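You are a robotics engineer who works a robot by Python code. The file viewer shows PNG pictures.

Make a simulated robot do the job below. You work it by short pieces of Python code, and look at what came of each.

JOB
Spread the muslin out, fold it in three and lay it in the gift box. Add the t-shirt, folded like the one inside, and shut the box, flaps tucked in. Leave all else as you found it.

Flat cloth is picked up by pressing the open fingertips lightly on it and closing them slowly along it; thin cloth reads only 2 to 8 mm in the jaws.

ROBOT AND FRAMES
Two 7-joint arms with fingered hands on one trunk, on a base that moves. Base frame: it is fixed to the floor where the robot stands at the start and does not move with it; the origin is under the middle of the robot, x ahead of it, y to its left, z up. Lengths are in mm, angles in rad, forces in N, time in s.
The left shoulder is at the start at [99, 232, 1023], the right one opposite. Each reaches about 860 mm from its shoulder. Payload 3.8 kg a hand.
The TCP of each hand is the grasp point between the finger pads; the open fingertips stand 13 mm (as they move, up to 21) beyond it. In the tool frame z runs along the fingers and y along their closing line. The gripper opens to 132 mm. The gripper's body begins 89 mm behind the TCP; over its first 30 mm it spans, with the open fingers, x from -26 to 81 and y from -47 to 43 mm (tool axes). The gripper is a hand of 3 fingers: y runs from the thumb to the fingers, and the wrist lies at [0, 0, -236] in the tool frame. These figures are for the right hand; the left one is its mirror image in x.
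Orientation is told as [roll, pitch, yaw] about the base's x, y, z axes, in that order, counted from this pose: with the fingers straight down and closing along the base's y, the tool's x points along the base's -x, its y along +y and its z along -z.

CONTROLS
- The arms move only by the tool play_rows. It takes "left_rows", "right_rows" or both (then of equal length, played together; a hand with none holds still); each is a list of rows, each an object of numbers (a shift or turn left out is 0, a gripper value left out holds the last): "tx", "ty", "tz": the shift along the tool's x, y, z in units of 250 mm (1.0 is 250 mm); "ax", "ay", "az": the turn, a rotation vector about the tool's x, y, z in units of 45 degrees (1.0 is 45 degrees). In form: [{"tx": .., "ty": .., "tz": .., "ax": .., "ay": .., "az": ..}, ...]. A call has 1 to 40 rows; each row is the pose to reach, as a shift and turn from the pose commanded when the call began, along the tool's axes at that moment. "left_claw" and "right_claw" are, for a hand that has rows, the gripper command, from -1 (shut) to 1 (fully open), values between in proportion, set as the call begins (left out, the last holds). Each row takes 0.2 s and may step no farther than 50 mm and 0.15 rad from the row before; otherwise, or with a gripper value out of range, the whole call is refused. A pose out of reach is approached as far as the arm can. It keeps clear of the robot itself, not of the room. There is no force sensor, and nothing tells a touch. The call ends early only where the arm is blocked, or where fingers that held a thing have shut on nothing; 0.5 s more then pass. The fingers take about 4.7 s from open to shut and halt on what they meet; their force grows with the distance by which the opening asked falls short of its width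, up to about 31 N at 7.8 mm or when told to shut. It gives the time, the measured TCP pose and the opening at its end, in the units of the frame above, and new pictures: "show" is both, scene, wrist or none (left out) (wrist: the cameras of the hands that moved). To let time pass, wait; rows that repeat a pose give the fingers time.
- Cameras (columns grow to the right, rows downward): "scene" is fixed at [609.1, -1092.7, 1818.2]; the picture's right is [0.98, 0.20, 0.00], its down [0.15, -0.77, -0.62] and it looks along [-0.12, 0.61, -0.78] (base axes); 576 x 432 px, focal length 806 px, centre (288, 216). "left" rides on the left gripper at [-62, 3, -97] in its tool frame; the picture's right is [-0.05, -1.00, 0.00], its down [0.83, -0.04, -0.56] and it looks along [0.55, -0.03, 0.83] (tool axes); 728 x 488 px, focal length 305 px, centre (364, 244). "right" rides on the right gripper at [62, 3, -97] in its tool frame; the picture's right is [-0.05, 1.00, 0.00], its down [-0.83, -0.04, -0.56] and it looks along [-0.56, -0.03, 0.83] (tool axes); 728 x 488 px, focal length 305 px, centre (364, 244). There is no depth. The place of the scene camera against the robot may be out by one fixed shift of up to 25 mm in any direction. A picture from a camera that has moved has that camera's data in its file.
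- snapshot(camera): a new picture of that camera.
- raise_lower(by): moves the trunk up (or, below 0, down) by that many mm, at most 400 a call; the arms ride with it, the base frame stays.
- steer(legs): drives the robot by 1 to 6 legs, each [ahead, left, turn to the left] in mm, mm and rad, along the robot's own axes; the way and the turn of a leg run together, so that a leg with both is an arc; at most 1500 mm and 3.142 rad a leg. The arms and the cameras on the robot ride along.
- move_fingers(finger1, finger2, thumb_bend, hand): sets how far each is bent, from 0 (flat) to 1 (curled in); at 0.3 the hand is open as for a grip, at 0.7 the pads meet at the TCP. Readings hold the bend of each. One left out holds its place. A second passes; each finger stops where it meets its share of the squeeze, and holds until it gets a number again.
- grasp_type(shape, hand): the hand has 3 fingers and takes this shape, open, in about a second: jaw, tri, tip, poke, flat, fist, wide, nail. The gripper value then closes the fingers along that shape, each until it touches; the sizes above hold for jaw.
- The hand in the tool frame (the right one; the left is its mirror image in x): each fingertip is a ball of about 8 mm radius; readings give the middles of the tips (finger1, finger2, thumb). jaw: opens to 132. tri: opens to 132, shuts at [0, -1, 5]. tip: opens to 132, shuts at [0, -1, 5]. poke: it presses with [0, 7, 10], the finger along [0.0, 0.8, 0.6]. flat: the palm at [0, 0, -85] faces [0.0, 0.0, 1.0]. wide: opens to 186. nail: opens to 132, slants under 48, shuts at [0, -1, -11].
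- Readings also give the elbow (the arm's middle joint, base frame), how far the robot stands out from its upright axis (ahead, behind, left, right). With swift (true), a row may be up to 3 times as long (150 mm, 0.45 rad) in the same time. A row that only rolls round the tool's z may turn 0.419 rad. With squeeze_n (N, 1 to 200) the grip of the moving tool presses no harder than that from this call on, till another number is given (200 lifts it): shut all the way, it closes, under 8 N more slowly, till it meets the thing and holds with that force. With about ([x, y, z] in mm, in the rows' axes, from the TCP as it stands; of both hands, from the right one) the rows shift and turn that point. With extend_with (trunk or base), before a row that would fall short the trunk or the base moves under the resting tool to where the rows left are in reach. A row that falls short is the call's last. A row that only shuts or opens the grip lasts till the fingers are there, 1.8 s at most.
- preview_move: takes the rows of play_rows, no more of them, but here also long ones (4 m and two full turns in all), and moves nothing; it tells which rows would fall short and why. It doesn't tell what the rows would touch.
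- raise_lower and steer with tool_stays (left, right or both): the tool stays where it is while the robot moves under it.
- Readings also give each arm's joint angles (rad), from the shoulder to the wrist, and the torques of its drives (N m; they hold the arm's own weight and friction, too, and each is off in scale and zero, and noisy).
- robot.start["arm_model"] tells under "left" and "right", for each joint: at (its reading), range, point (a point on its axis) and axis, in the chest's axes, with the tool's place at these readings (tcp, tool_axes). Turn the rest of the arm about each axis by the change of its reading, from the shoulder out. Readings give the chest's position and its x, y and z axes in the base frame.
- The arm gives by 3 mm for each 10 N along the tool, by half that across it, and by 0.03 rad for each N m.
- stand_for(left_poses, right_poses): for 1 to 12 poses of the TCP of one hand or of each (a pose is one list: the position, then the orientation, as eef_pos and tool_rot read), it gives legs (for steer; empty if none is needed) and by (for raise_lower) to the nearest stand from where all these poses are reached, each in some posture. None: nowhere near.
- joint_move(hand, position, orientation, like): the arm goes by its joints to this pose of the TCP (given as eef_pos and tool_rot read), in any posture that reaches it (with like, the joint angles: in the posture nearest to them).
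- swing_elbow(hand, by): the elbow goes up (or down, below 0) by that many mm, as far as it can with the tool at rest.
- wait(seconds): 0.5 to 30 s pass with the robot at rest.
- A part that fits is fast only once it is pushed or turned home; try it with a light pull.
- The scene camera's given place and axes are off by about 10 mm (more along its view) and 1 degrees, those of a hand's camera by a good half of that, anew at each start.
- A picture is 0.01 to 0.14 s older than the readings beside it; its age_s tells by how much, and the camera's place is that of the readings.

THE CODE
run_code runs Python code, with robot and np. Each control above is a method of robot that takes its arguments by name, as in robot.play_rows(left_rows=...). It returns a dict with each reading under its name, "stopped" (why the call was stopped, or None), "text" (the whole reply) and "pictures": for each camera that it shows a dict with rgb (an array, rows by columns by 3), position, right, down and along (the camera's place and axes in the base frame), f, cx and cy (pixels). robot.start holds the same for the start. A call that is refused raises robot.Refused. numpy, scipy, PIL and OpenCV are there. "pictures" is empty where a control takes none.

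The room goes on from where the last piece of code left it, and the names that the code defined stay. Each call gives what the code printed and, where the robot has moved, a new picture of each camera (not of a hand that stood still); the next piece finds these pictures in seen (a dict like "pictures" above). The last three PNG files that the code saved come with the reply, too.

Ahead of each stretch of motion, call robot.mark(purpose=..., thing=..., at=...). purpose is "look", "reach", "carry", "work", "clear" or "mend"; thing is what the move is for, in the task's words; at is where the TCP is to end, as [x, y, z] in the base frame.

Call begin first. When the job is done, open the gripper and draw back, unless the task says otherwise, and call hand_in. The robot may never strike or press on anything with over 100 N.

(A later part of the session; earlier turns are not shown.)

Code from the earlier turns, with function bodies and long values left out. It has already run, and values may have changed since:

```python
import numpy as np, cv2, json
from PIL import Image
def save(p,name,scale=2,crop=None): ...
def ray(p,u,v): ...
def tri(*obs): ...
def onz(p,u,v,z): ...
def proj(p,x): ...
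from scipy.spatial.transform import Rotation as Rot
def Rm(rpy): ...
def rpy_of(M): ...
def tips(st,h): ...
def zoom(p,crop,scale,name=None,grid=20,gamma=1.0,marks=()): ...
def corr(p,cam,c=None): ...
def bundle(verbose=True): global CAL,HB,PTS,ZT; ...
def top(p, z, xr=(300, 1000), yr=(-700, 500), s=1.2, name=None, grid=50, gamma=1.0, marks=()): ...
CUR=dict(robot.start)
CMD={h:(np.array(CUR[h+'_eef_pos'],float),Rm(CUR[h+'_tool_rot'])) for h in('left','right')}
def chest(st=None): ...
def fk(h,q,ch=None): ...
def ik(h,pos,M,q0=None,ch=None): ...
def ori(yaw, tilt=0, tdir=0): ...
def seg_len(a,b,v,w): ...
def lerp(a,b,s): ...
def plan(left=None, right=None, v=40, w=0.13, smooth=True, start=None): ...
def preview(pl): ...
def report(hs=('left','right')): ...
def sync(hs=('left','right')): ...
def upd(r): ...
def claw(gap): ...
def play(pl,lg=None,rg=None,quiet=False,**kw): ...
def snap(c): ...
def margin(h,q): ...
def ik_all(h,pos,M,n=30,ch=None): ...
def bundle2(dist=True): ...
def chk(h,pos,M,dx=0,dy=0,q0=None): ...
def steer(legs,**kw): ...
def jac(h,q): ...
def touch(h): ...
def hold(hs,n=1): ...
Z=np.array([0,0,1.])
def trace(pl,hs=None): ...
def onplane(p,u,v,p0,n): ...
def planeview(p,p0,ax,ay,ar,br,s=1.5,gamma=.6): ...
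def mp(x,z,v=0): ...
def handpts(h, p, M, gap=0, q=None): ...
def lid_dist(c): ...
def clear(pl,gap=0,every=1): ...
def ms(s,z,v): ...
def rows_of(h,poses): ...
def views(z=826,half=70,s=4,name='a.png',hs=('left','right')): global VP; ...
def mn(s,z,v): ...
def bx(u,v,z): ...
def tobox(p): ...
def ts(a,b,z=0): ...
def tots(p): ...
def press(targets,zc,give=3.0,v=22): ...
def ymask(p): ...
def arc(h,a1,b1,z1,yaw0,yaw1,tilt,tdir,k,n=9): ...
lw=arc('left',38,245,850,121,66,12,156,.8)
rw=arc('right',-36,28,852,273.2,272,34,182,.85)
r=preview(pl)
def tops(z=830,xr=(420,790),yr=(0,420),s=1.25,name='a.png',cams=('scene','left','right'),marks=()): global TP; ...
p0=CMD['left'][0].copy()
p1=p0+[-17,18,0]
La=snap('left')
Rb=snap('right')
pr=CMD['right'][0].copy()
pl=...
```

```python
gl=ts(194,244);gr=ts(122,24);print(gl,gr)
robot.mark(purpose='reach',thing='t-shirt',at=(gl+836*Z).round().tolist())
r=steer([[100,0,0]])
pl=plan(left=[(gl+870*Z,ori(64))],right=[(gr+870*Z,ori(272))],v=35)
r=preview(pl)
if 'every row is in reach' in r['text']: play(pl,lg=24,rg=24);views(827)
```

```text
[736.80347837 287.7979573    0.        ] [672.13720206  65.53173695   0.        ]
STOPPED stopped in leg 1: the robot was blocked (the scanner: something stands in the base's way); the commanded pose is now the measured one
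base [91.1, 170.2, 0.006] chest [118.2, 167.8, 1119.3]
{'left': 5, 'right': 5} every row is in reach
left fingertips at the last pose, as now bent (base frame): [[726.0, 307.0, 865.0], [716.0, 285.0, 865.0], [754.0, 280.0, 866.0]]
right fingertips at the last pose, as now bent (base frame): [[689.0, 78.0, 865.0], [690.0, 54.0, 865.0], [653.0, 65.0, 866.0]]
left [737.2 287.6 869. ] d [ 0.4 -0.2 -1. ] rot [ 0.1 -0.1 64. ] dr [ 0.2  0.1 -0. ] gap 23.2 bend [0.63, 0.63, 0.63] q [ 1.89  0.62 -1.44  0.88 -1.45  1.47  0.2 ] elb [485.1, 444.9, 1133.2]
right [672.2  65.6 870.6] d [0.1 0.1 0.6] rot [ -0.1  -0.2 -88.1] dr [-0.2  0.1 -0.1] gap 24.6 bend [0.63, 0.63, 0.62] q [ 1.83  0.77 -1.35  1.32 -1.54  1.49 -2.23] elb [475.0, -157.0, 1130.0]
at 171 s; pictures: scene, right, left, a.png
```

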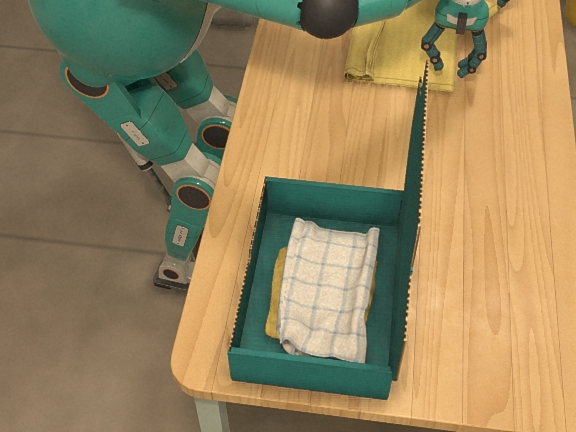

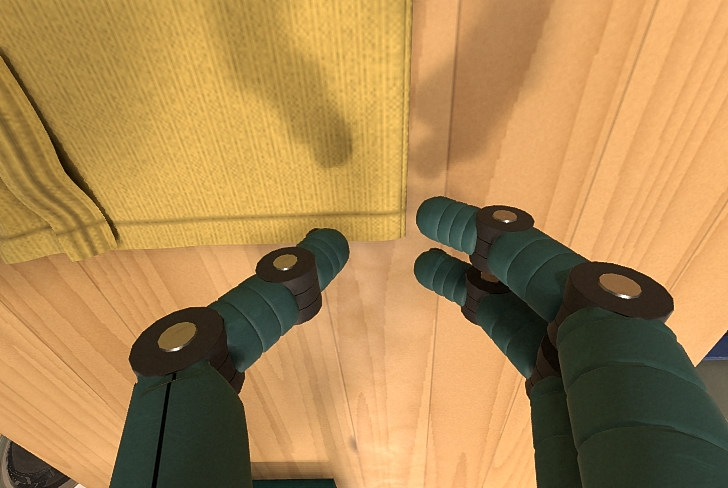

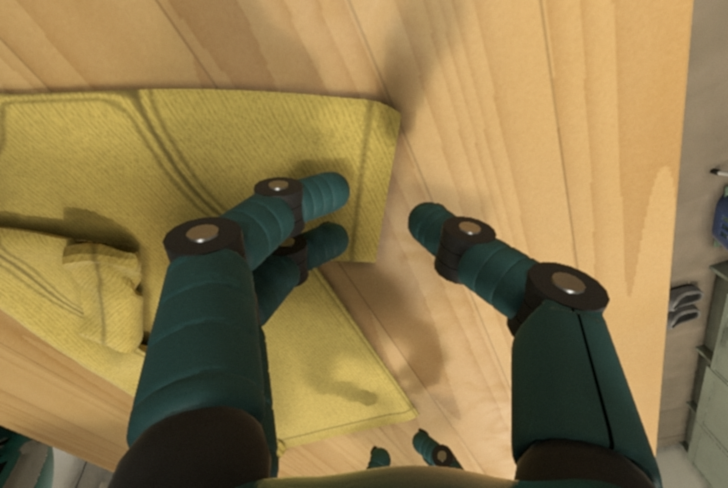

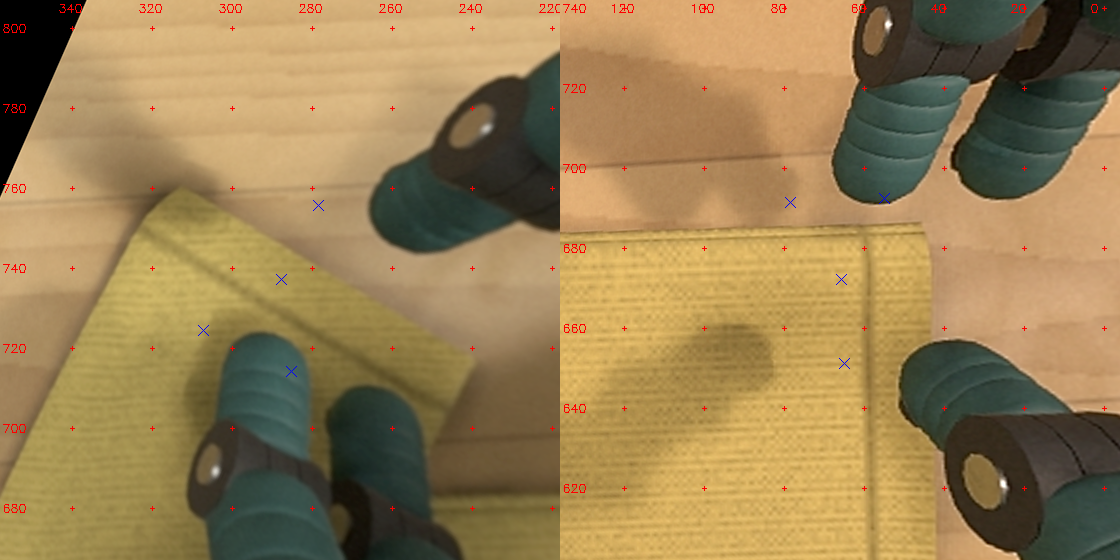

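```python
gl=gl+[2,4,0];gr=gr+[3,2,0]
press({'left':gl,'right':gr},{'left':837,'right':838})
play(hold(['left','right'],2),lg=0,rg=0)
print(CUR['left_fingertips'],CUR['right_fingertips'])
tops()
```

```text
{'left': (836.8, 2.8), 'right': (838.9, 3.9)}
left [739.  291.9 834.4] d [0.2 0.1 0.4] rot [-0.1 -0.3 64. ] dr [ 0.2 -0.2 -0. ] gap 0.0 bend [0.76, 0.75, 0.93] q [ 1.84  0.6  -1.45  0.86 -1.48  1.42  0.18] elb [485.0, 443.1, 1113.1]
right [674.6  67.9 838.5] d [-0.5  0.4  3.5] rot [  0.1   0.  -88.1] dr [ 0.  -0.1 -0.1] gap 0.0 bend [0.73, 0.73, 0.69] q [ 1.79  0.74 -1.37  1.29 -1.57  1.44 -2.24] elb [475.9, -152.9, 1111.9]
[[-12.1, -4.4, 0.9], [12.0, -3.1, 0.4], [-0.5, 10.2, -2.1]] [[11.4, 1.5, 4.1], [-12.4, -0.7, 5.1], [-0.1, -8.1, 3.5]]
at 175 s; pictures: scene, right, left, a.png
```

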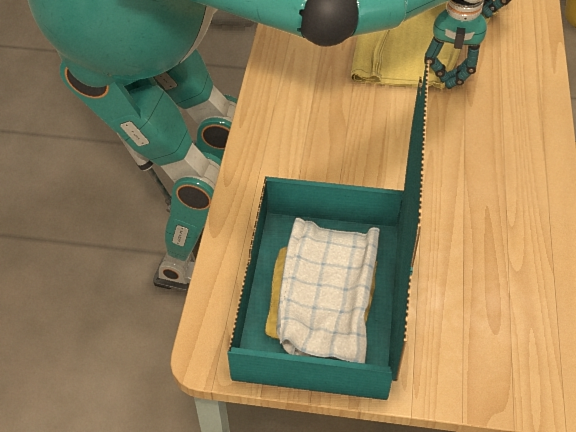

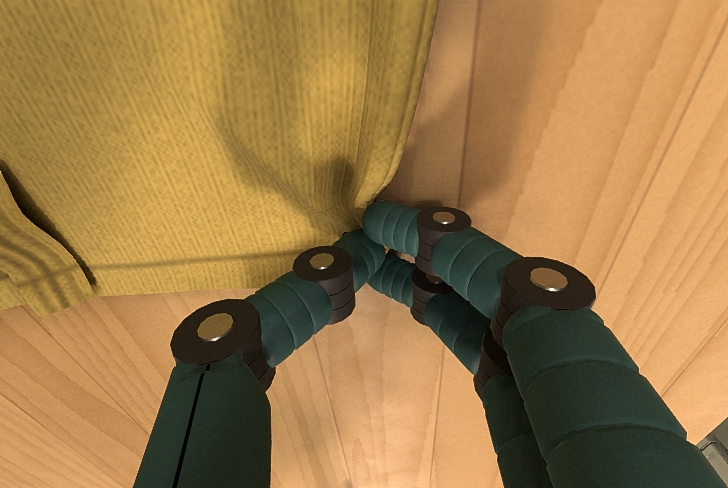

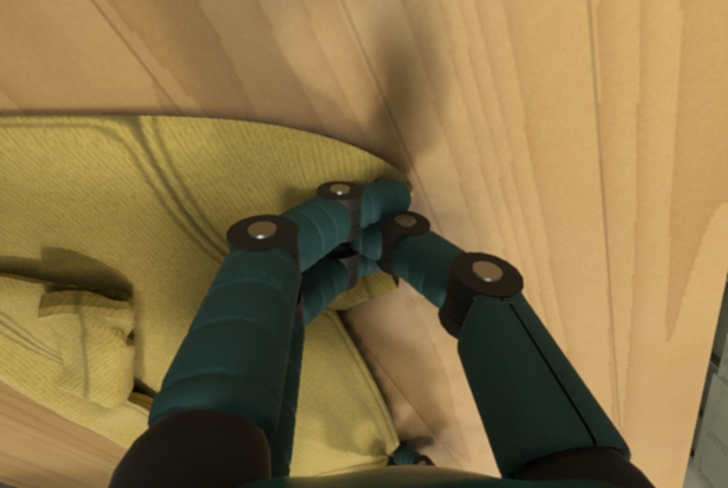

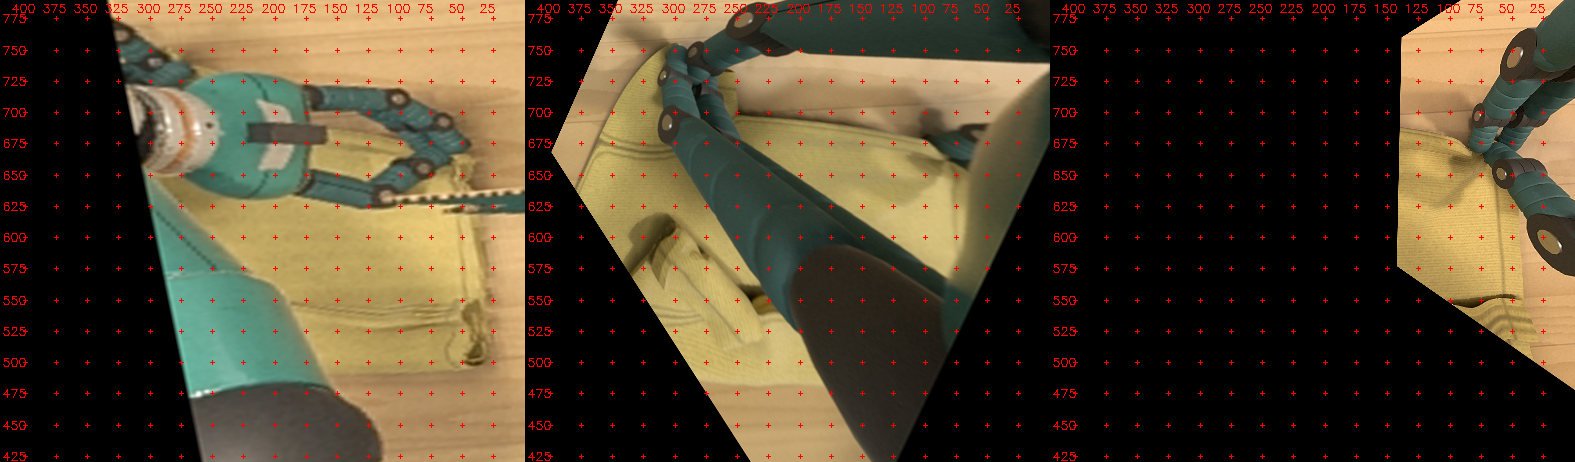

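```python
robot.mark(purpose='mend',thing='t-shirt',at=[735,294,835])
p0=CMD['left'][0].copy()
pl=plan(left=[(p0+[0,0,26],None)],v=13)
play(pl,quiet=True)
La=snap('left');print(CUR['left_bend'])
Image.fromarray(La['rgb']).save('b.png')
```

```text
[0.74, 0.75, 0.9]
at 177 s; pictures: scene, left, b.png
```

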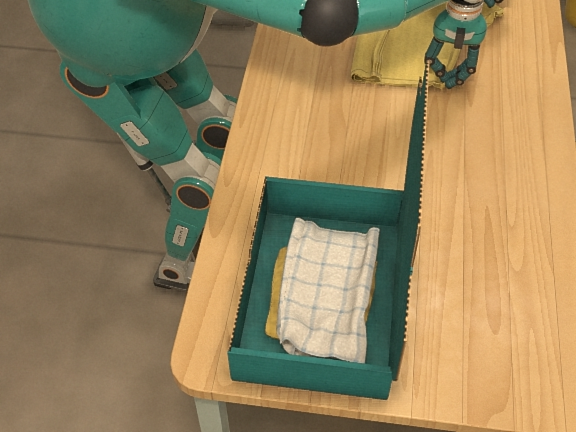

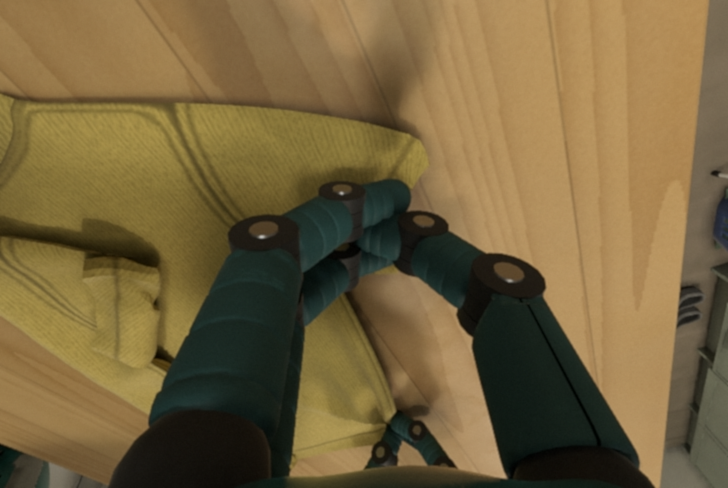

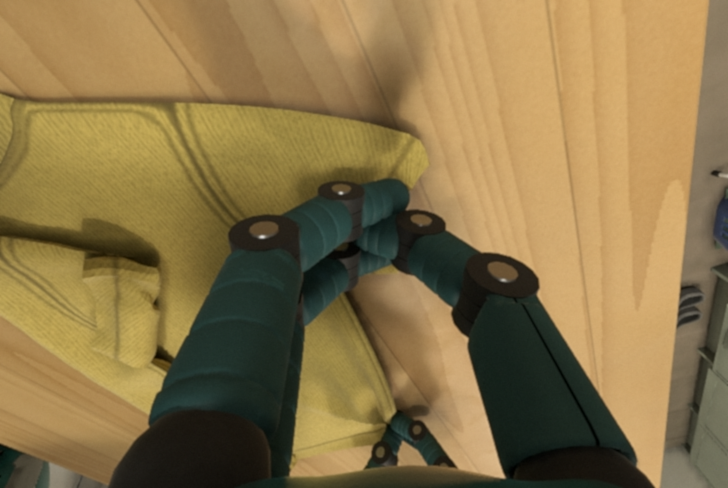

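```python
p0=CMD['left'][0].copy()
OLs=ori(62,2.5,152)
pl=plan(left=[(p0+[-2,0,4],OLs)]);pl['left']*=1
play(pl,lg=34,quiet=True)
if CUR['left_finger_gap']<30: play(hold(['left']),lg=34,quiet=True)
report(['left']);print(tips(CUR,'left').round(1));views(828,hs=('left',),s=5)
```

```text
left [737.1 291.7 864.2] d [ 0.3 -0.1  0.2] rot [ 2.5 -0.1 61.9] dr [ 0.1 -0.  -0.1] gap 31.3 bend [0.62, 0.63, 0.56] q [ 1.89  0.58 -1.44  0.79 -1.45  1.51  0.11] elb [486.0, 431.2, 1127.9]
[[725.3 311.7 858.4]
 [715.3 289.3 858.8]
 [760.4 278.9 862. ]]
at 179 s; pictures: scene, left, a.png
```

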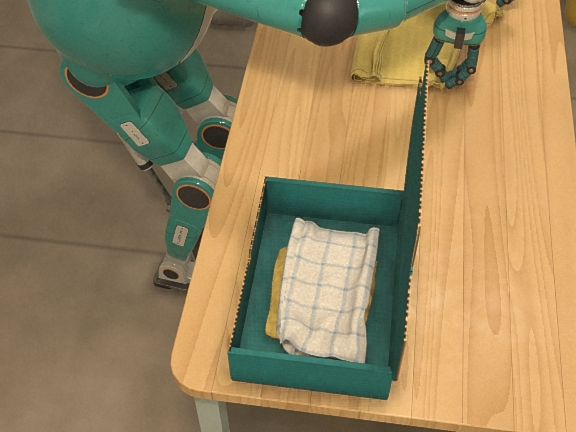

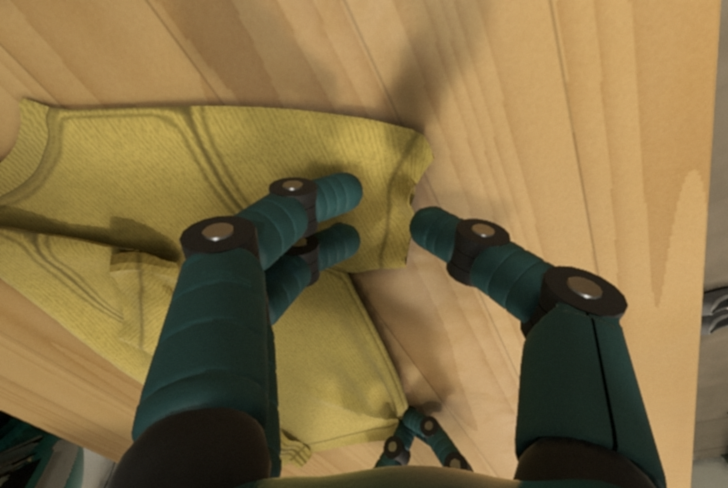

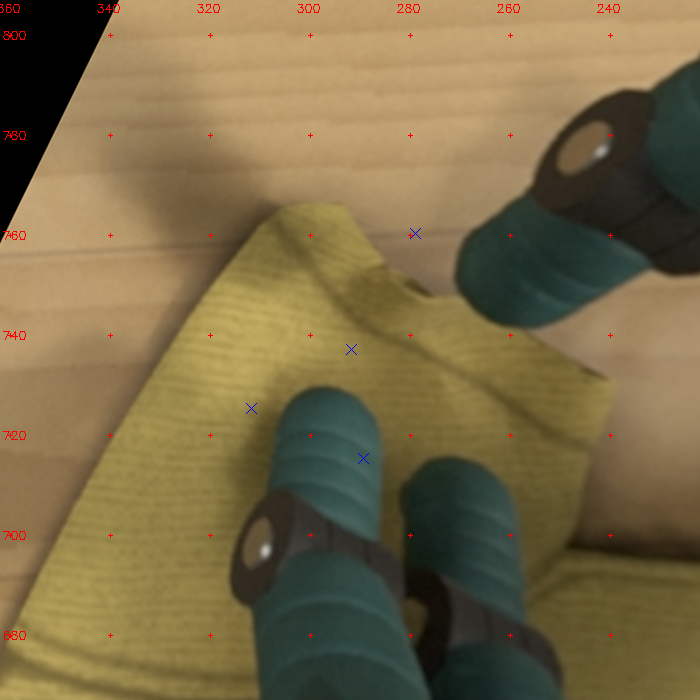

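```python
print(CUR['left_fingertips'])
gl=np.array([735.5,290,0.])
press({'left':gl},{'left':836.8},give=4.0)
print(CUR['left_fingertips'],CUR['left_bend'],tips(CUR,'left').round(1))
```

```text
[[-12.1, 19.6, 6.7], [12.4, 17.8, 6.2], [0.3, -26.6, 1.0]]
{'left': (835.2, 2.4)}
[[-11.9, 22.0, 3.7], [12.0, 21.4, 5.5], [0.1, -24.3, 2.7]] [0.62, 0.62, 0.59] [[721.7 310.4 832.5]
 [710.9 289.1 830.6]
 [756.9 278.  831.5]]
at 181 s; pictures: scene, left
```

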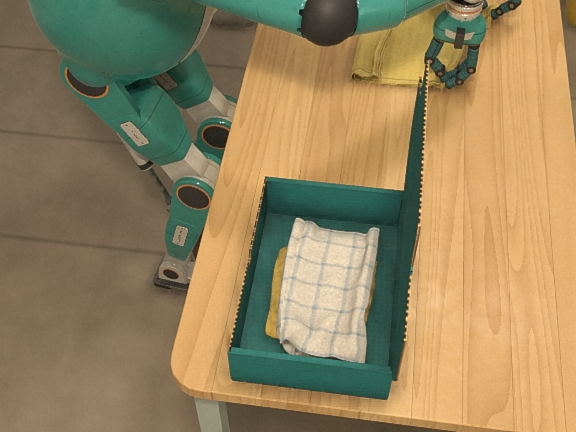

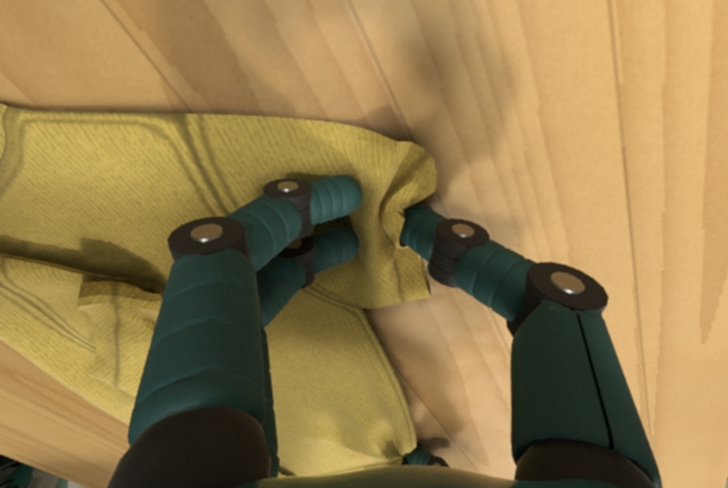

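```python
p=CMD['left'][0]-1.0*Z
play({'left':[(p,CMD['left'][1])]*6},lg=0)
print(CUR['left_fingertips'],CUR['left_bend'])
tops()
```

```text
left [735.6 290.1 833.9] d [0.1 0.1 2.1] rot [ 2.5 -0.2 61.9] dr [ 0.2 -0.1 -0.1] gap 10.6 bend [0.71, 0.71, 0.68] q [ 1.85  0.56 -1.45  0.77 -1.46  1.46  0.11] elb [486.1, 427.0, 1110.9]
[[-11.4, 6.9, 2.9], [11.8, 5.2, 3.1], [-0.8, -6.7, -0.3]] [0.71, 0.71, 0.68]
at 185 s; pictures: scene, left, a.png
```

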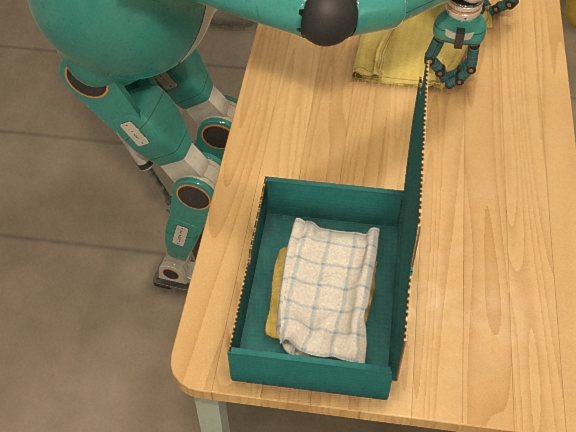

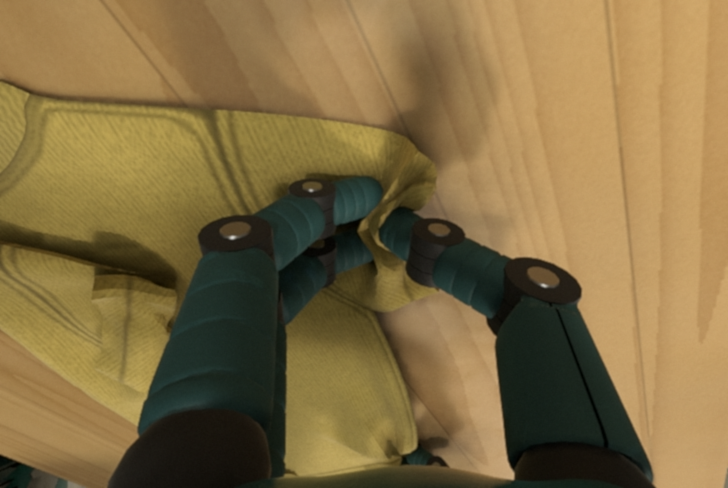

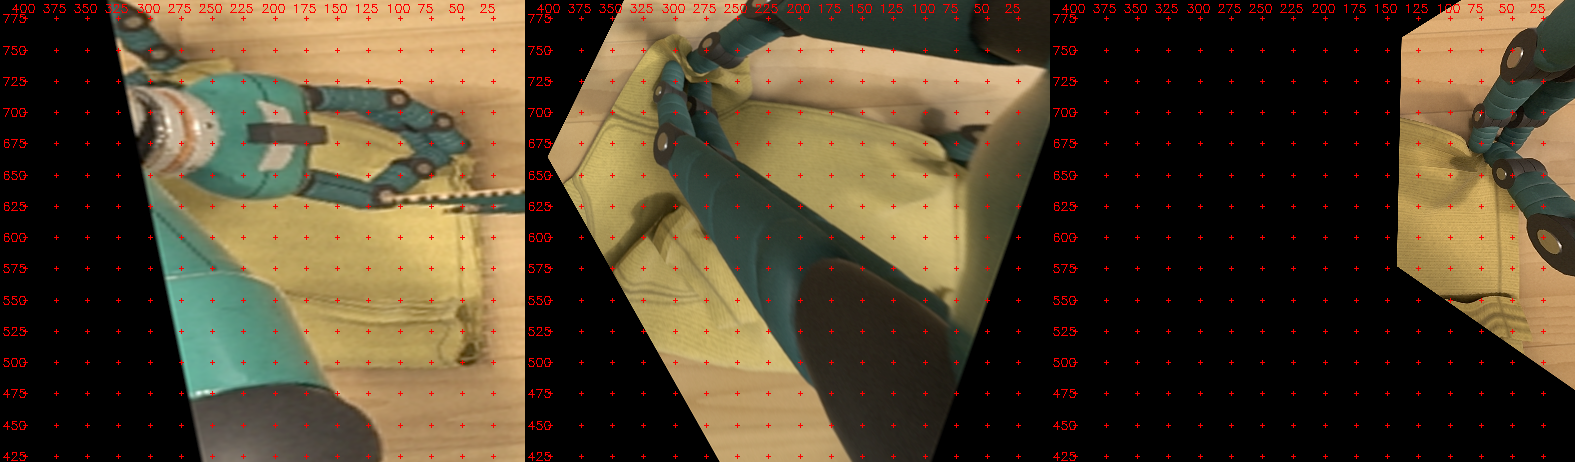

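```python
TO=np.array([566,42,0.]);ta=np.radians(-2.6)
print(tots(CMD['left'][0]),tots(CMD['right'][0]))
lw=arc('left',4,268,862,62,105,15,20,.75);rw=arc('right',43,31,852,272,267.4,34,-2.6,.85)
pl=plan(left=lw,right=rw,v=18,w=.12);r=preview(pl)
if 'every row is in reach' in r['text']:
    robot.mark(purpose='work',thing='t-shirt',at=lw[-1][0].round().tolist())
    play(pl)
    tops(833,marks=[ts(s*74,b) for b in(0,100,200,300,335) for s in(-1,1)],xr=(440,740),s=1.5,yr=(10,410))
```

```text
[158.1 255.4 831.8] [107.9  30.5 835. ]
{'left': 14, 'right': 14} every row is in reach
left fingertips at the last pose, as now bent (base frame): [[573.0, 320.0, 857.0], [581.0, 297.0, 857.0], [589.0, 311.0, 864.0]]
right fingertips at the last pose, as now bent (base frame): [[614.0, 83.0, 849.0], [612.0, 59.0, 848.0], [605.0, 71.0, 845.0]]
left [582.8 309.5 861.9] d [ 0.6 -0.  -0.1] rot [-14.6  -1.4 105.3] dr [-0.   0.3  0.1] gap 8.7 bend [0.71, 0.71, 0.68] q [ 1.88  1.04 -1.52  2.01 -1.8   1.37  1.7 ] elb [441.1, 566.0, 1162.9]
right [610.   70.4 852.8] d [-0.4 -0.6  0.8] rot [ 34.    0.1 -92.5] dr [0.1 0.  0.1] gap 0.0 bend [0.73, 0.73, 0.7] q [ 1.76  0.94 -1.5   2.13 -2.31  1.41 -1.39] elb [453.9, -213.1, 1123.0]
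at 190 s; pictures: scene, right, left, a.png
```

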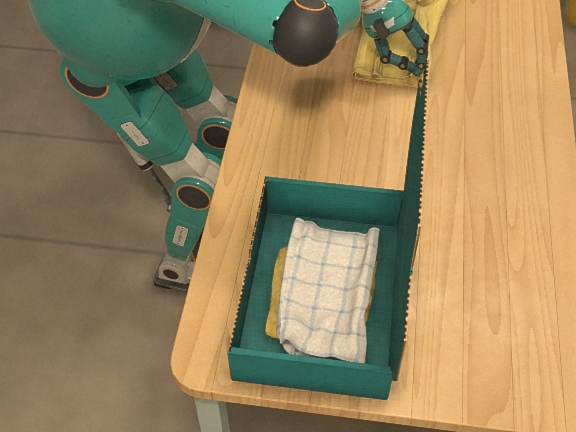

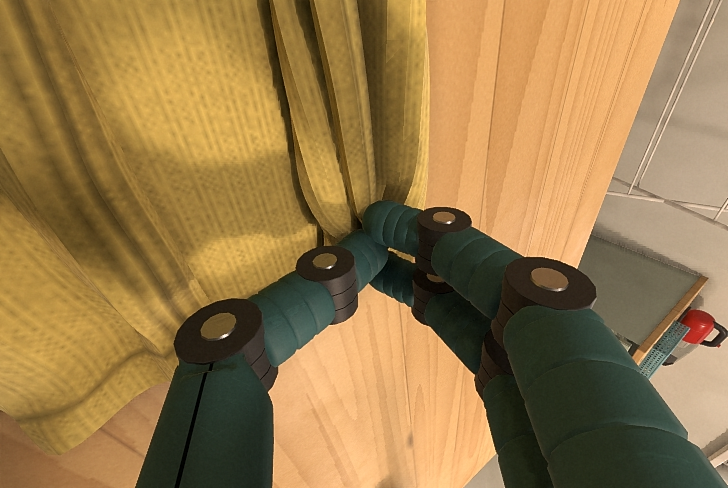

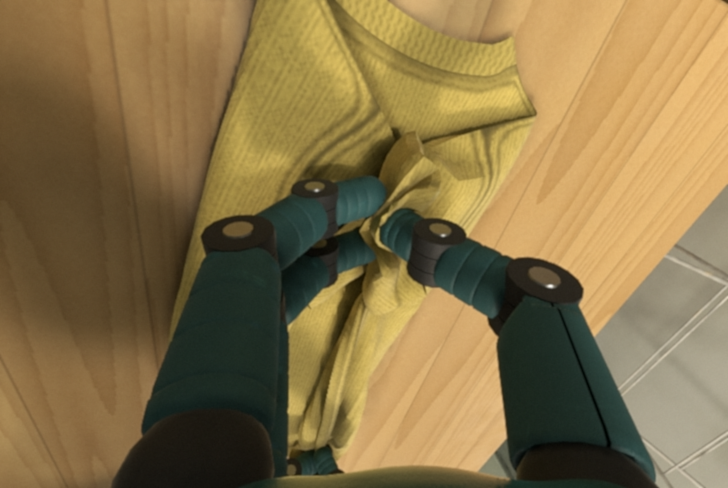

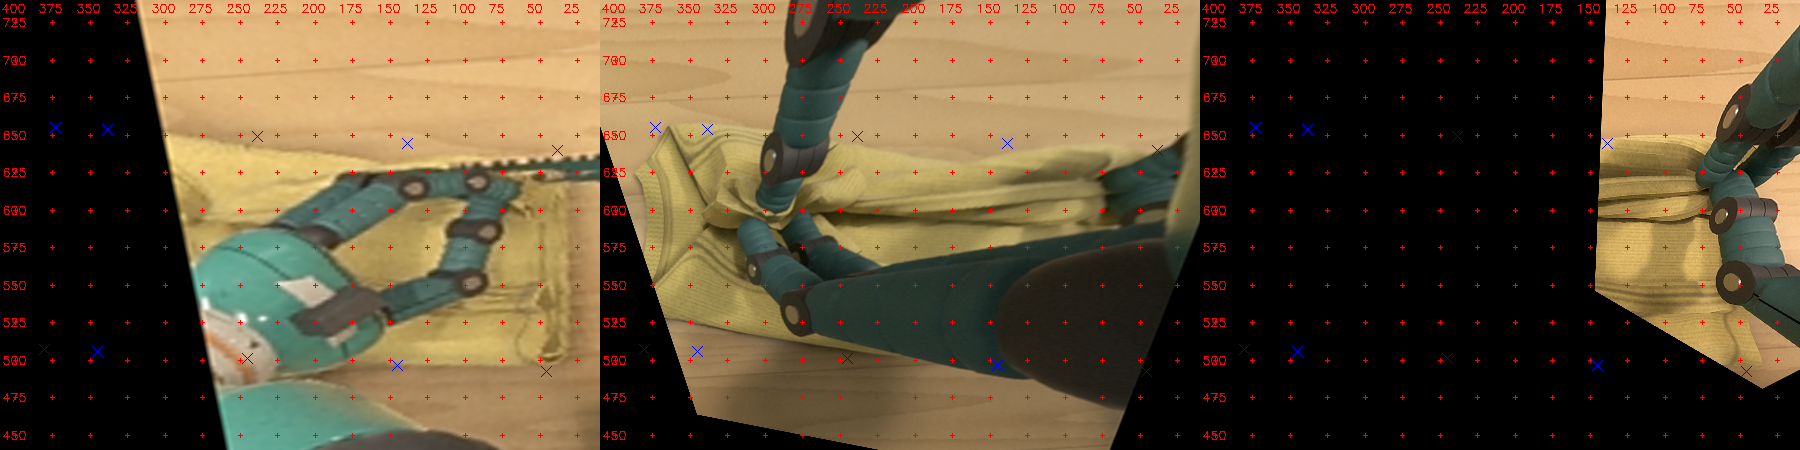

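```python
p1=CMD['left'][0].copy();pr=CMD['right'][0].copy()
robot.mark(purpose='clear',thing='t-shirt',at=(p1+[-25,0,90]).round().tolist())
play(hold(['left','right'],1),lg=26,rg=20,quiet=True)
pl=plan(left=[(p1+[-16,-3,12],None),(p1+[-15,10,95],ori(92))],right=[(pr+[-26,0,10],ori(267.4,28,-2.6)),(pr+[-50,0,80],ori(267.4,5,-2.6))],v=[12,30]);play(pl)
tops(833,marks=[ts(s*74,b) for b in(0,100,200,300,335) for s in(-1,1)],xr=(440,740),s=1.5,yr=(10,410))
```

```text
left [568.1 319.5 957.2] d [ 0.9 -0.   0.2] rot [ 0.1  0.  91.7] dr [-0.   0.1 -0.3] gap 26.2 bend [0.62, 0.62, 0.62] q [ 1.98  1.13 -1.39  1.86 -1.35  1.52  1.19] elb [423.9, 580.9, 1204.0]
right [559.6  70.2 932.2] d [-0.8 -0.8  0.2] rot [  5.    0.1 -92.5] dr [0.1 0.  0.1] gap 22.3 bend [0.64, 0.64, 0.63] q [ 1.9   0.99 -1.31  1.93 -1.53  1.52 -1.73] elb [449.1, -214.2, 1174.0]
at 193 s; pictures: scene, right, left, a.png
```

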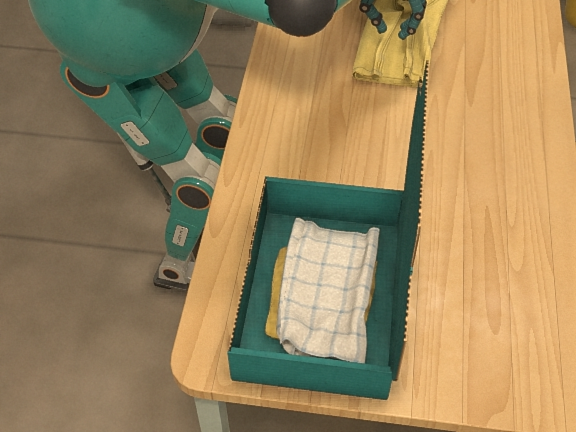

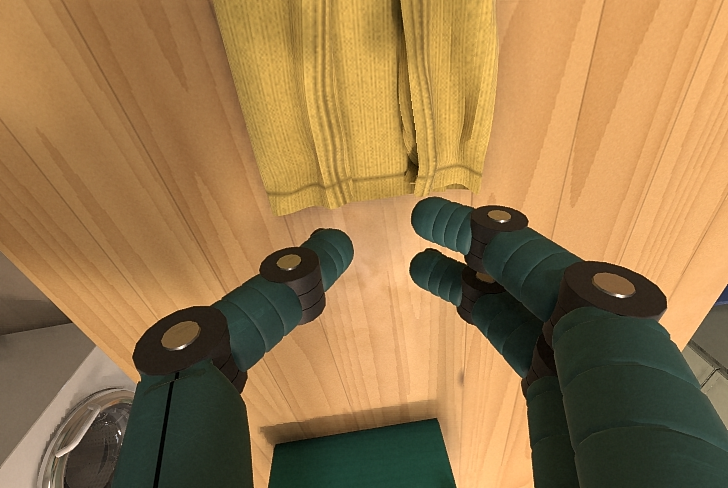

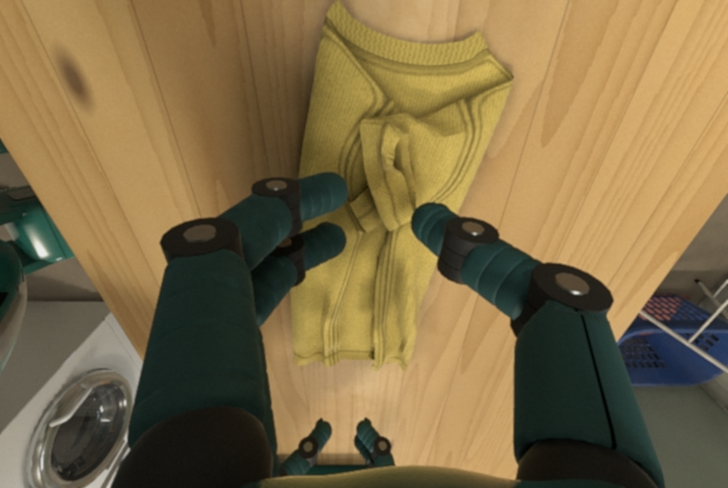

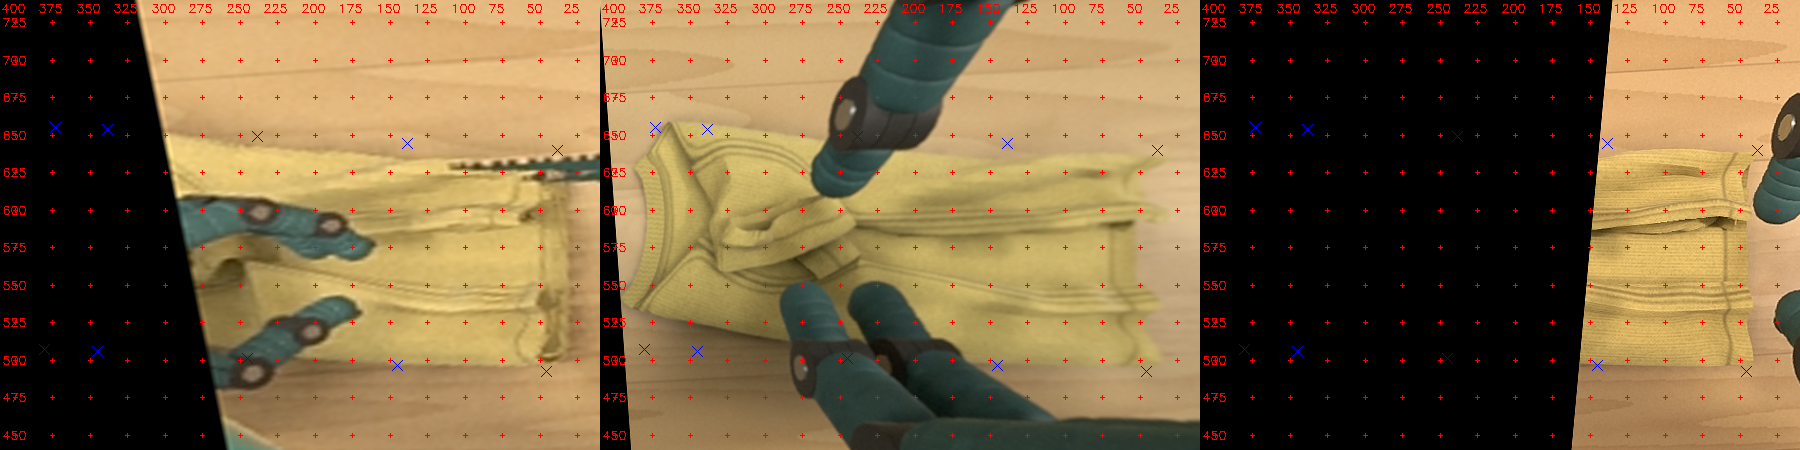

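```python
L20,R20,S20=TP['left'],TP['right'],TP['scene']
top(L20,833,(470,690),(10,410),3.6,'a.png',grid=25,gamma=.8)
zoom(R20,(200,0,520,230),4,'b.png',grid=0,gamma=.8);zoom(S20,(340,0,460,100),9,'c.png',grid=0)
for n,a,b in(('hemN',(298,365),(277,215)),('hemF',(408,366),(480,191))): print(n,tri((L20,*a),(R20,*b)))
```

```text
hemN (array([500.7,  44.7, 837.7]), [0.3, 0.3])
hemF (array([638.2,  41.2, 831.7]), [1.0, 1.0])
at 193 s; pictures: a.png, b.png, c.png
```

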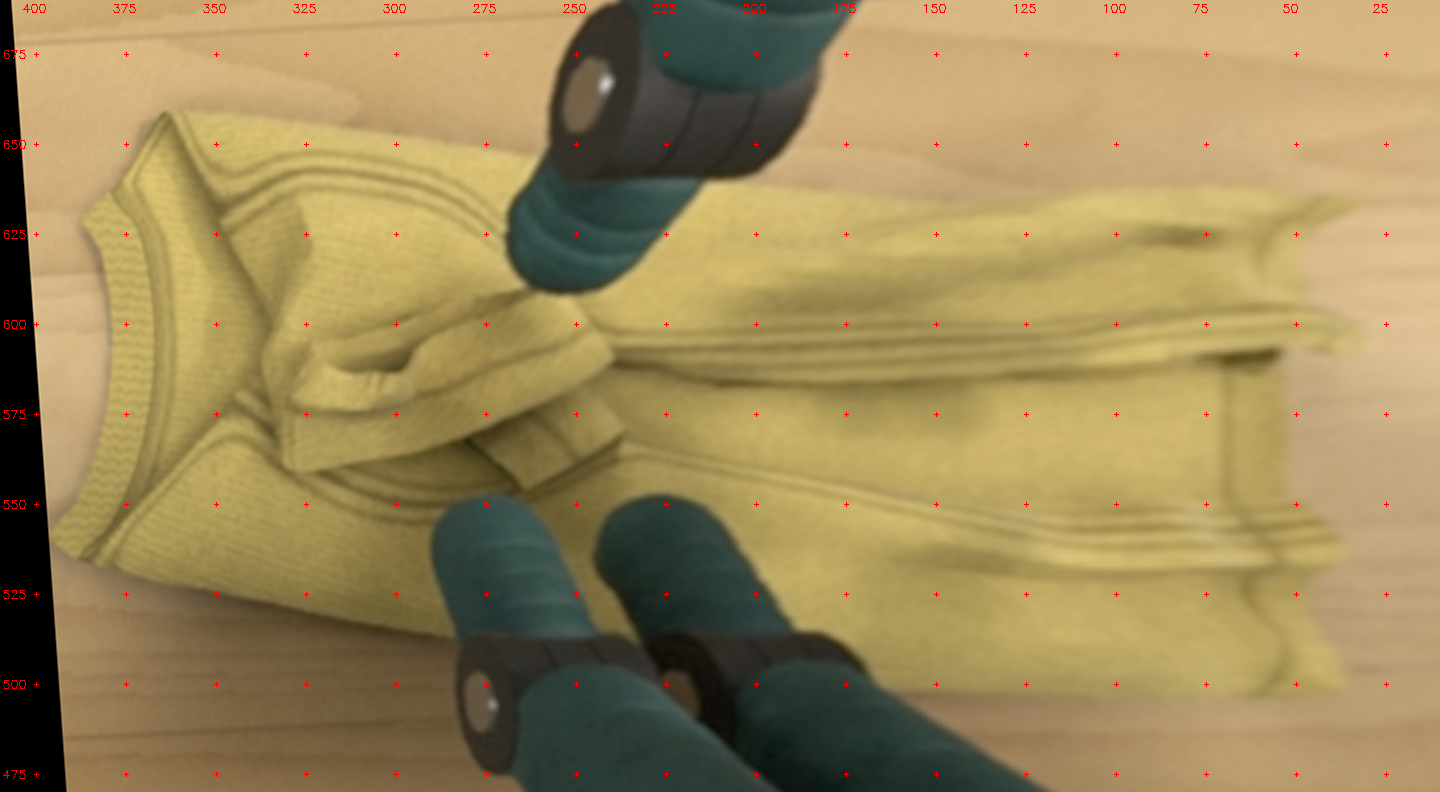

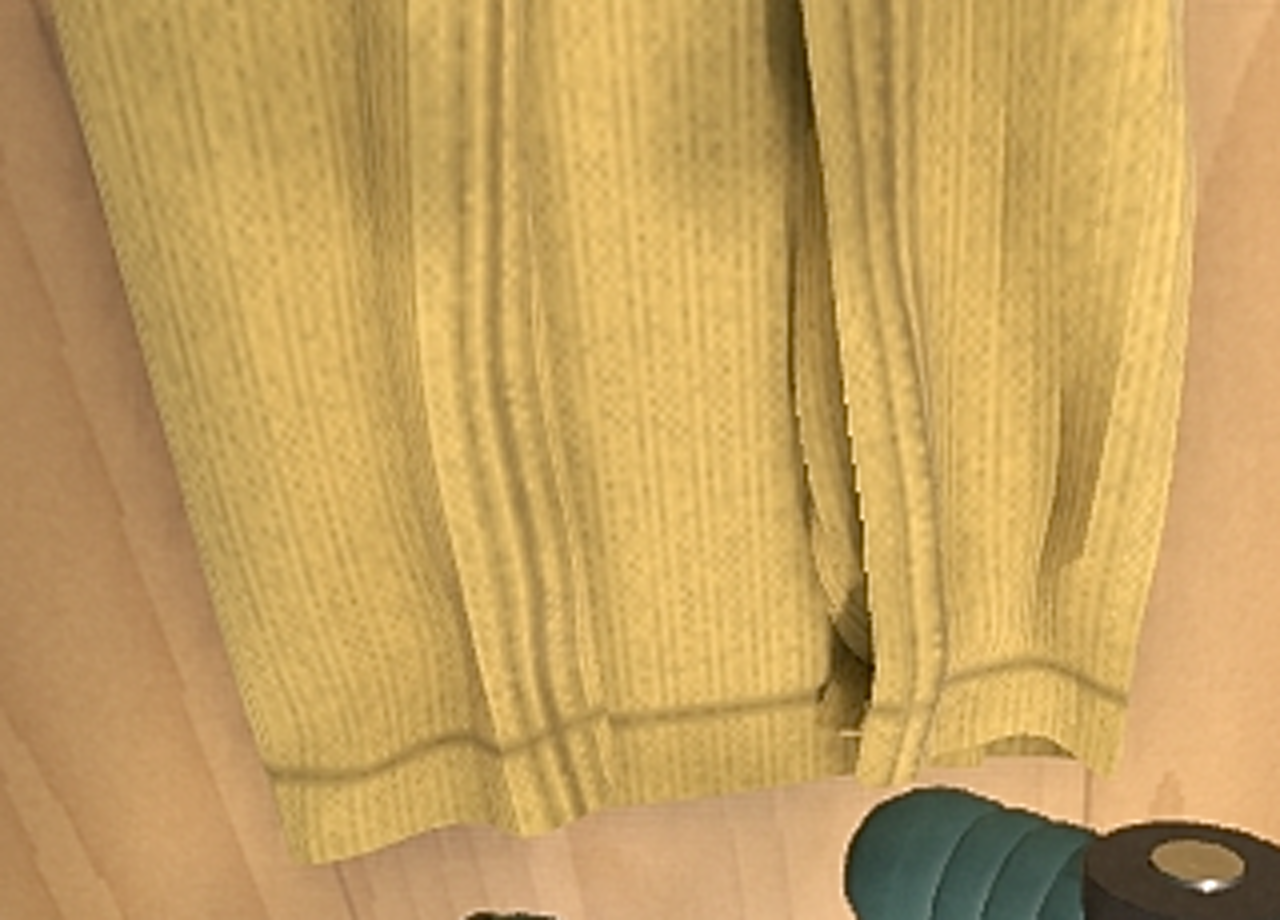

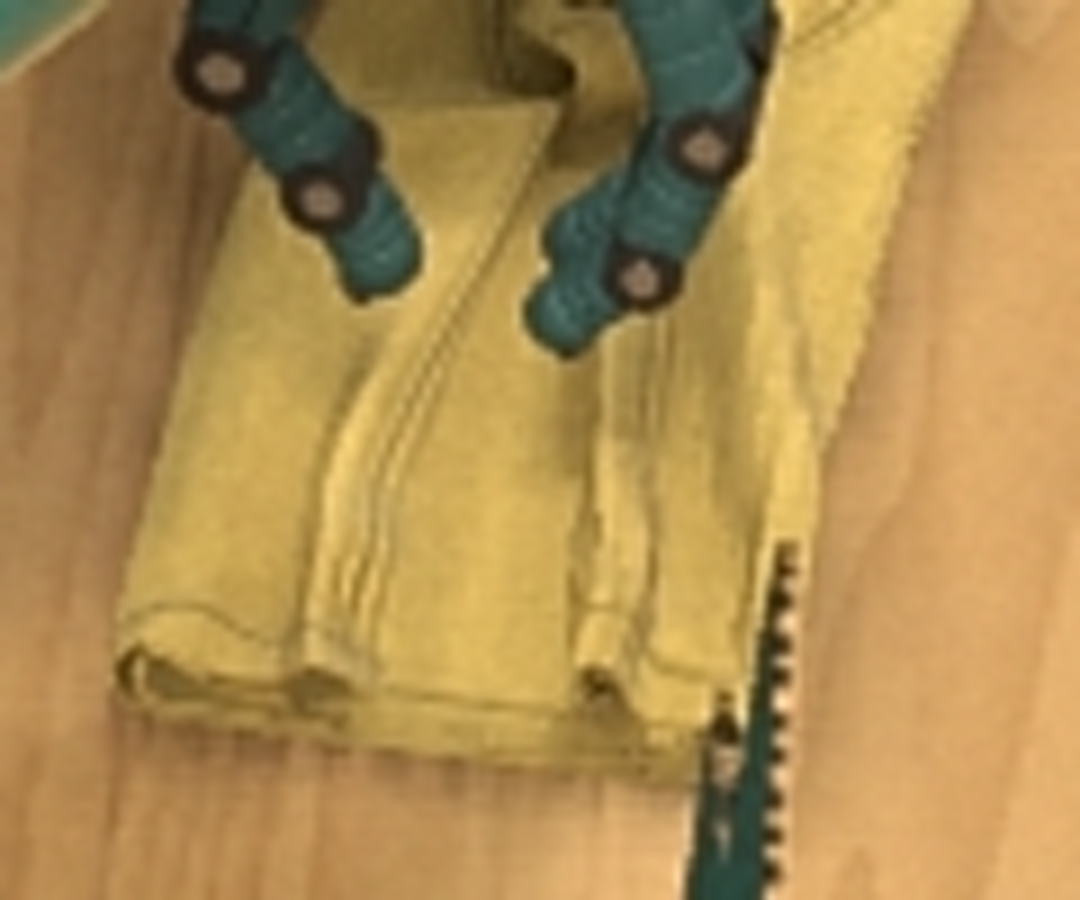

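```python
def seg_dist(a0,a1,b0,b1):
    s=np.linspace(0,1,15)[:,None];A=a0+(a1-a0)*s;B=b0+(b1-b0)*s
    return np.linalg.norm(A[:,None]-B[None],axis=2).min()
def arms_gap(pl,gap=0):
    qs={h:None for h in CMD};w=(1e9,);f=1e9;n=len(next(iter(pl.values())))
    for i in range(n):
        P={};F={}
        for h in CMD:
            p,M=pl[h][i] if h in pl else CMD[h]
            qs[h],e=ik(h,p,M,qs[h]);P[h]=handpts(h,p,M,gap);pts=fk(h,qs[h])[2];F[h]=(pts[3],pts[5])
        for k,(c,r) in enumerate(P['left']):
            for j,(d,s) in enumerate(P['right']):
                x=np.linalg.norm(c-d)-r-s
                if x<w[0]: w=(round(float(x)),i,k,j)
        f=min(f,seg_dist(*F['left'],*F['right']))
    print('hand gap',w,'forearm axes %.0f'%f,{h:qs[h].round(2) for h in qs})
gl=np.array([517,57,0.]);gr=np.array([620,55,0.])
OLn=ori(180,3,0);ORf=ori(180,3,180)
pl=plan(left=[([500,200,925],ori(140,3,0)),([505,85,890],ori(175,3,0)),(gl+872*Z,OLn),(gl+836*Z,OLn)],right=[([615,50,915],ori(215,2,180)),([620,55,890],ori(183,3,180)),(gr+872*Z,ORf),(gr+836*Z,ORf)],v=40,w=.14)
preview(pl);arms_gap(pl,30);clear(pl)
```

```text
{'left': 14, 'right': 14} every row is in reach
left fingertips at the last pose, as now bent (base frame): [[505.0, 36.0, 830.0], [529.0, 36.0, 832.0], [517.0, 79.0, 832.0]]
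right fingertips at the last pose, as now bent (base frame): [[631.0, 37.0, 830.0], [608.0, 37.0, 832.0], [620.0, 75.0, 832.0]]
hand gap (32, 13, 19, 19) forearm axes 107 {'left': array([ 2.46,  0.21, -2.12,  1.52, -0.93,  0.81,  2.98]), 'right': array([ 1.78,  0.86, -1.42,  1.53, -1.51,  1.42, -0.51])}
left lid clearance (np.float64(253.4), 13, 19) lowest non-tip 836 q end [ 2.46  0.21 -2.12  1.52 -0.93  0.81  2.98] err 0.0
right lid clearance (np.float64(99.8), 13, 27) lowest non-tip 836 q end [ 1.78  0.86 -1.42  1.53 -1.51  1.42 -0.51] err 0.0
at 193 s; pictures: scene
```

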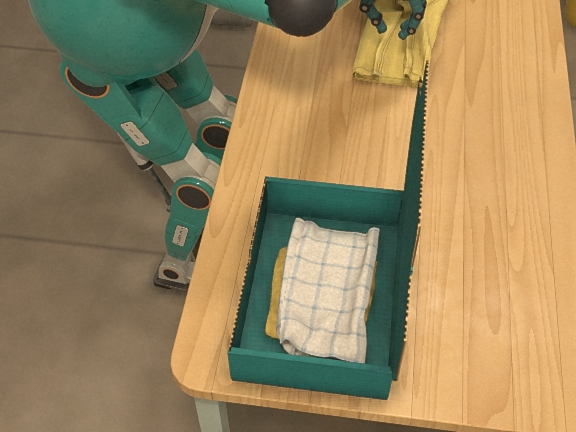

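```python
def tl(yaw,*tilts):
    M=ori(yaw)
    for t,d in tilts:
        d=np.radians(d);M=Rot.from_rotvec(np.radians(t)*np.array([np.sin(d),-np.cos(d),0])).as_matrix()@M
    return M
for YL in(168,158):
    lw=[([500,200,925],ori(135,3,0)),([505,85,890],ori(YL,3,0)),(gl+836*Z,ori(YL,3,0)),([517,20,1025],tl(YL,(5,0))),([517,130,935],tl(YL,(5,0),(12,-90))),([517,194,862],tl(YL,(5,0),(24,-90)))]
    rw=[([615,50,915],ori(215,2,180)),([620,55,890],ORf),(gr+836*Z,ORf),([620,20,1025],tl(180,(3,180))),([620,130,935],tl(180,(3,180),(12,-90))),([620,194,862],tl(180,(3,180),(24,-90)))]
    pl=plan(left=lw,right=rw,v=45,w=.14);preview(pl);arms_gap(pl)
```

```text
{'left': 23, 'right': 23} every row is in reach
left fingertips at the last pose, as now bent (base frame): [[502.0, 175.0, 863.0], [525.0, 171.0, 867.0], [522.0, 212.0, 850.0]]
right fingertips at the last pose, as now bent (base frame): [[632.0, 175.0, 864.0], [608.0, 176.0, 865.0], [620.0, 210.0, 850.0]]
hand gap (32, 12, 19, 19) forearm axes 105 {'left': array([ 1.89,  1.05, -1.59,  2.12, -1.65,  0.84,  2.88]), 'right': array([ 2.02,  0.16, -1.57,  0.83, -1.51,  1.77, -0.49])}
{'left': 23, 'right': 23} every row is in reach
left fingertips at the last pose, as now bent (base frame): [[499.0, 178.0, 862.0], [521.0, 170.0, 867.0], [526.0, 211.0, 851.0]]
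right fingertips at the last pose, as now bent (base frame): [[632.0, 175.0, 864.0], [608.0, 176.0, 865.0], [620.0, 210.0, 850.0]]
hand gap (32, 12, 19, 19) forearm axes 105 {'left': array([ 1.74,  1.04, -1.41,  2.12, -1.7 ,  0.97,  2.69]), 'right': array([ 2.02,  0.16, -1.57,  0.83, -1.51,  1.77, -0.49])}
at 193 s; pictures: scene
```

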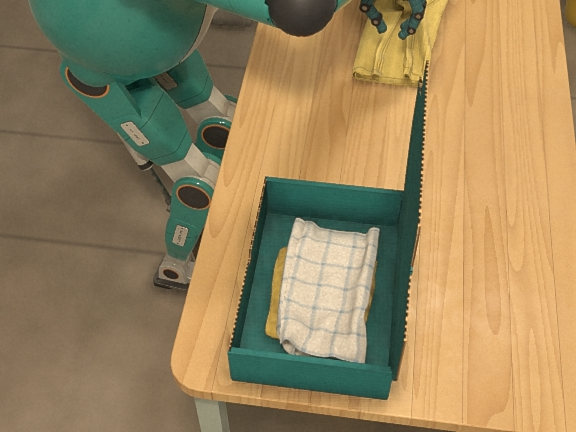

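```python
YL=170
robot.mark(purpose='reach',thing='t-shirt',at=(gr+838*Z).round().tolist())
pl=plan(left=[([505,200,925],ori(135,3,0)),([508,85,890],ori(YL,3,0)),(gl+872*Z,ori(YL,3,0))],right=[([610,52,915],ori(215,2,180)),([620,55,890],ORf),(gr+872*Z,ORf)],v=40,w=.14)
play(pl,lg=32,rg=32);views(830,half=60,s=5);print(CUR['left_fingertips'],CUR['right_fingertips'])
```

```text
left [517.7  57.2 871.5] d [ 0.7  0.2 -0.5] rot [ -0.6   3.  170.1] dr [ 0.  -0.1  0.1] gap 32.0 bend [0.6, 0.6, 0.61] q [ 2.12  0.37 -1.58  1.54 -1.44  1.3   2.99] elb [478.1, 344.9, 1181.1]
right [620.   55.  872.6] d [0.  0.  0.6] rot [  -0.1   -3.  -180. ] dr [ 0.1 -0.   0. ] gap 32.4 bend [0.6, 0.6, 0.6] q [ 1.83  0.88 -1.39  1.55 -1.47  1.48 -0.51] elb [463.0, -190.0, 1140.9]
[[-12.0, 24.4, 4.9], [12.0, 24.8, 4.9], [-0.3, -25.5, 4.6]] [[12.5, 23.1, 3.8], [-12.3, 23.4, 4.8], [0.4, -24.1, 3.7]]
at 196 s; pictures: scene, right, left, a.png
```

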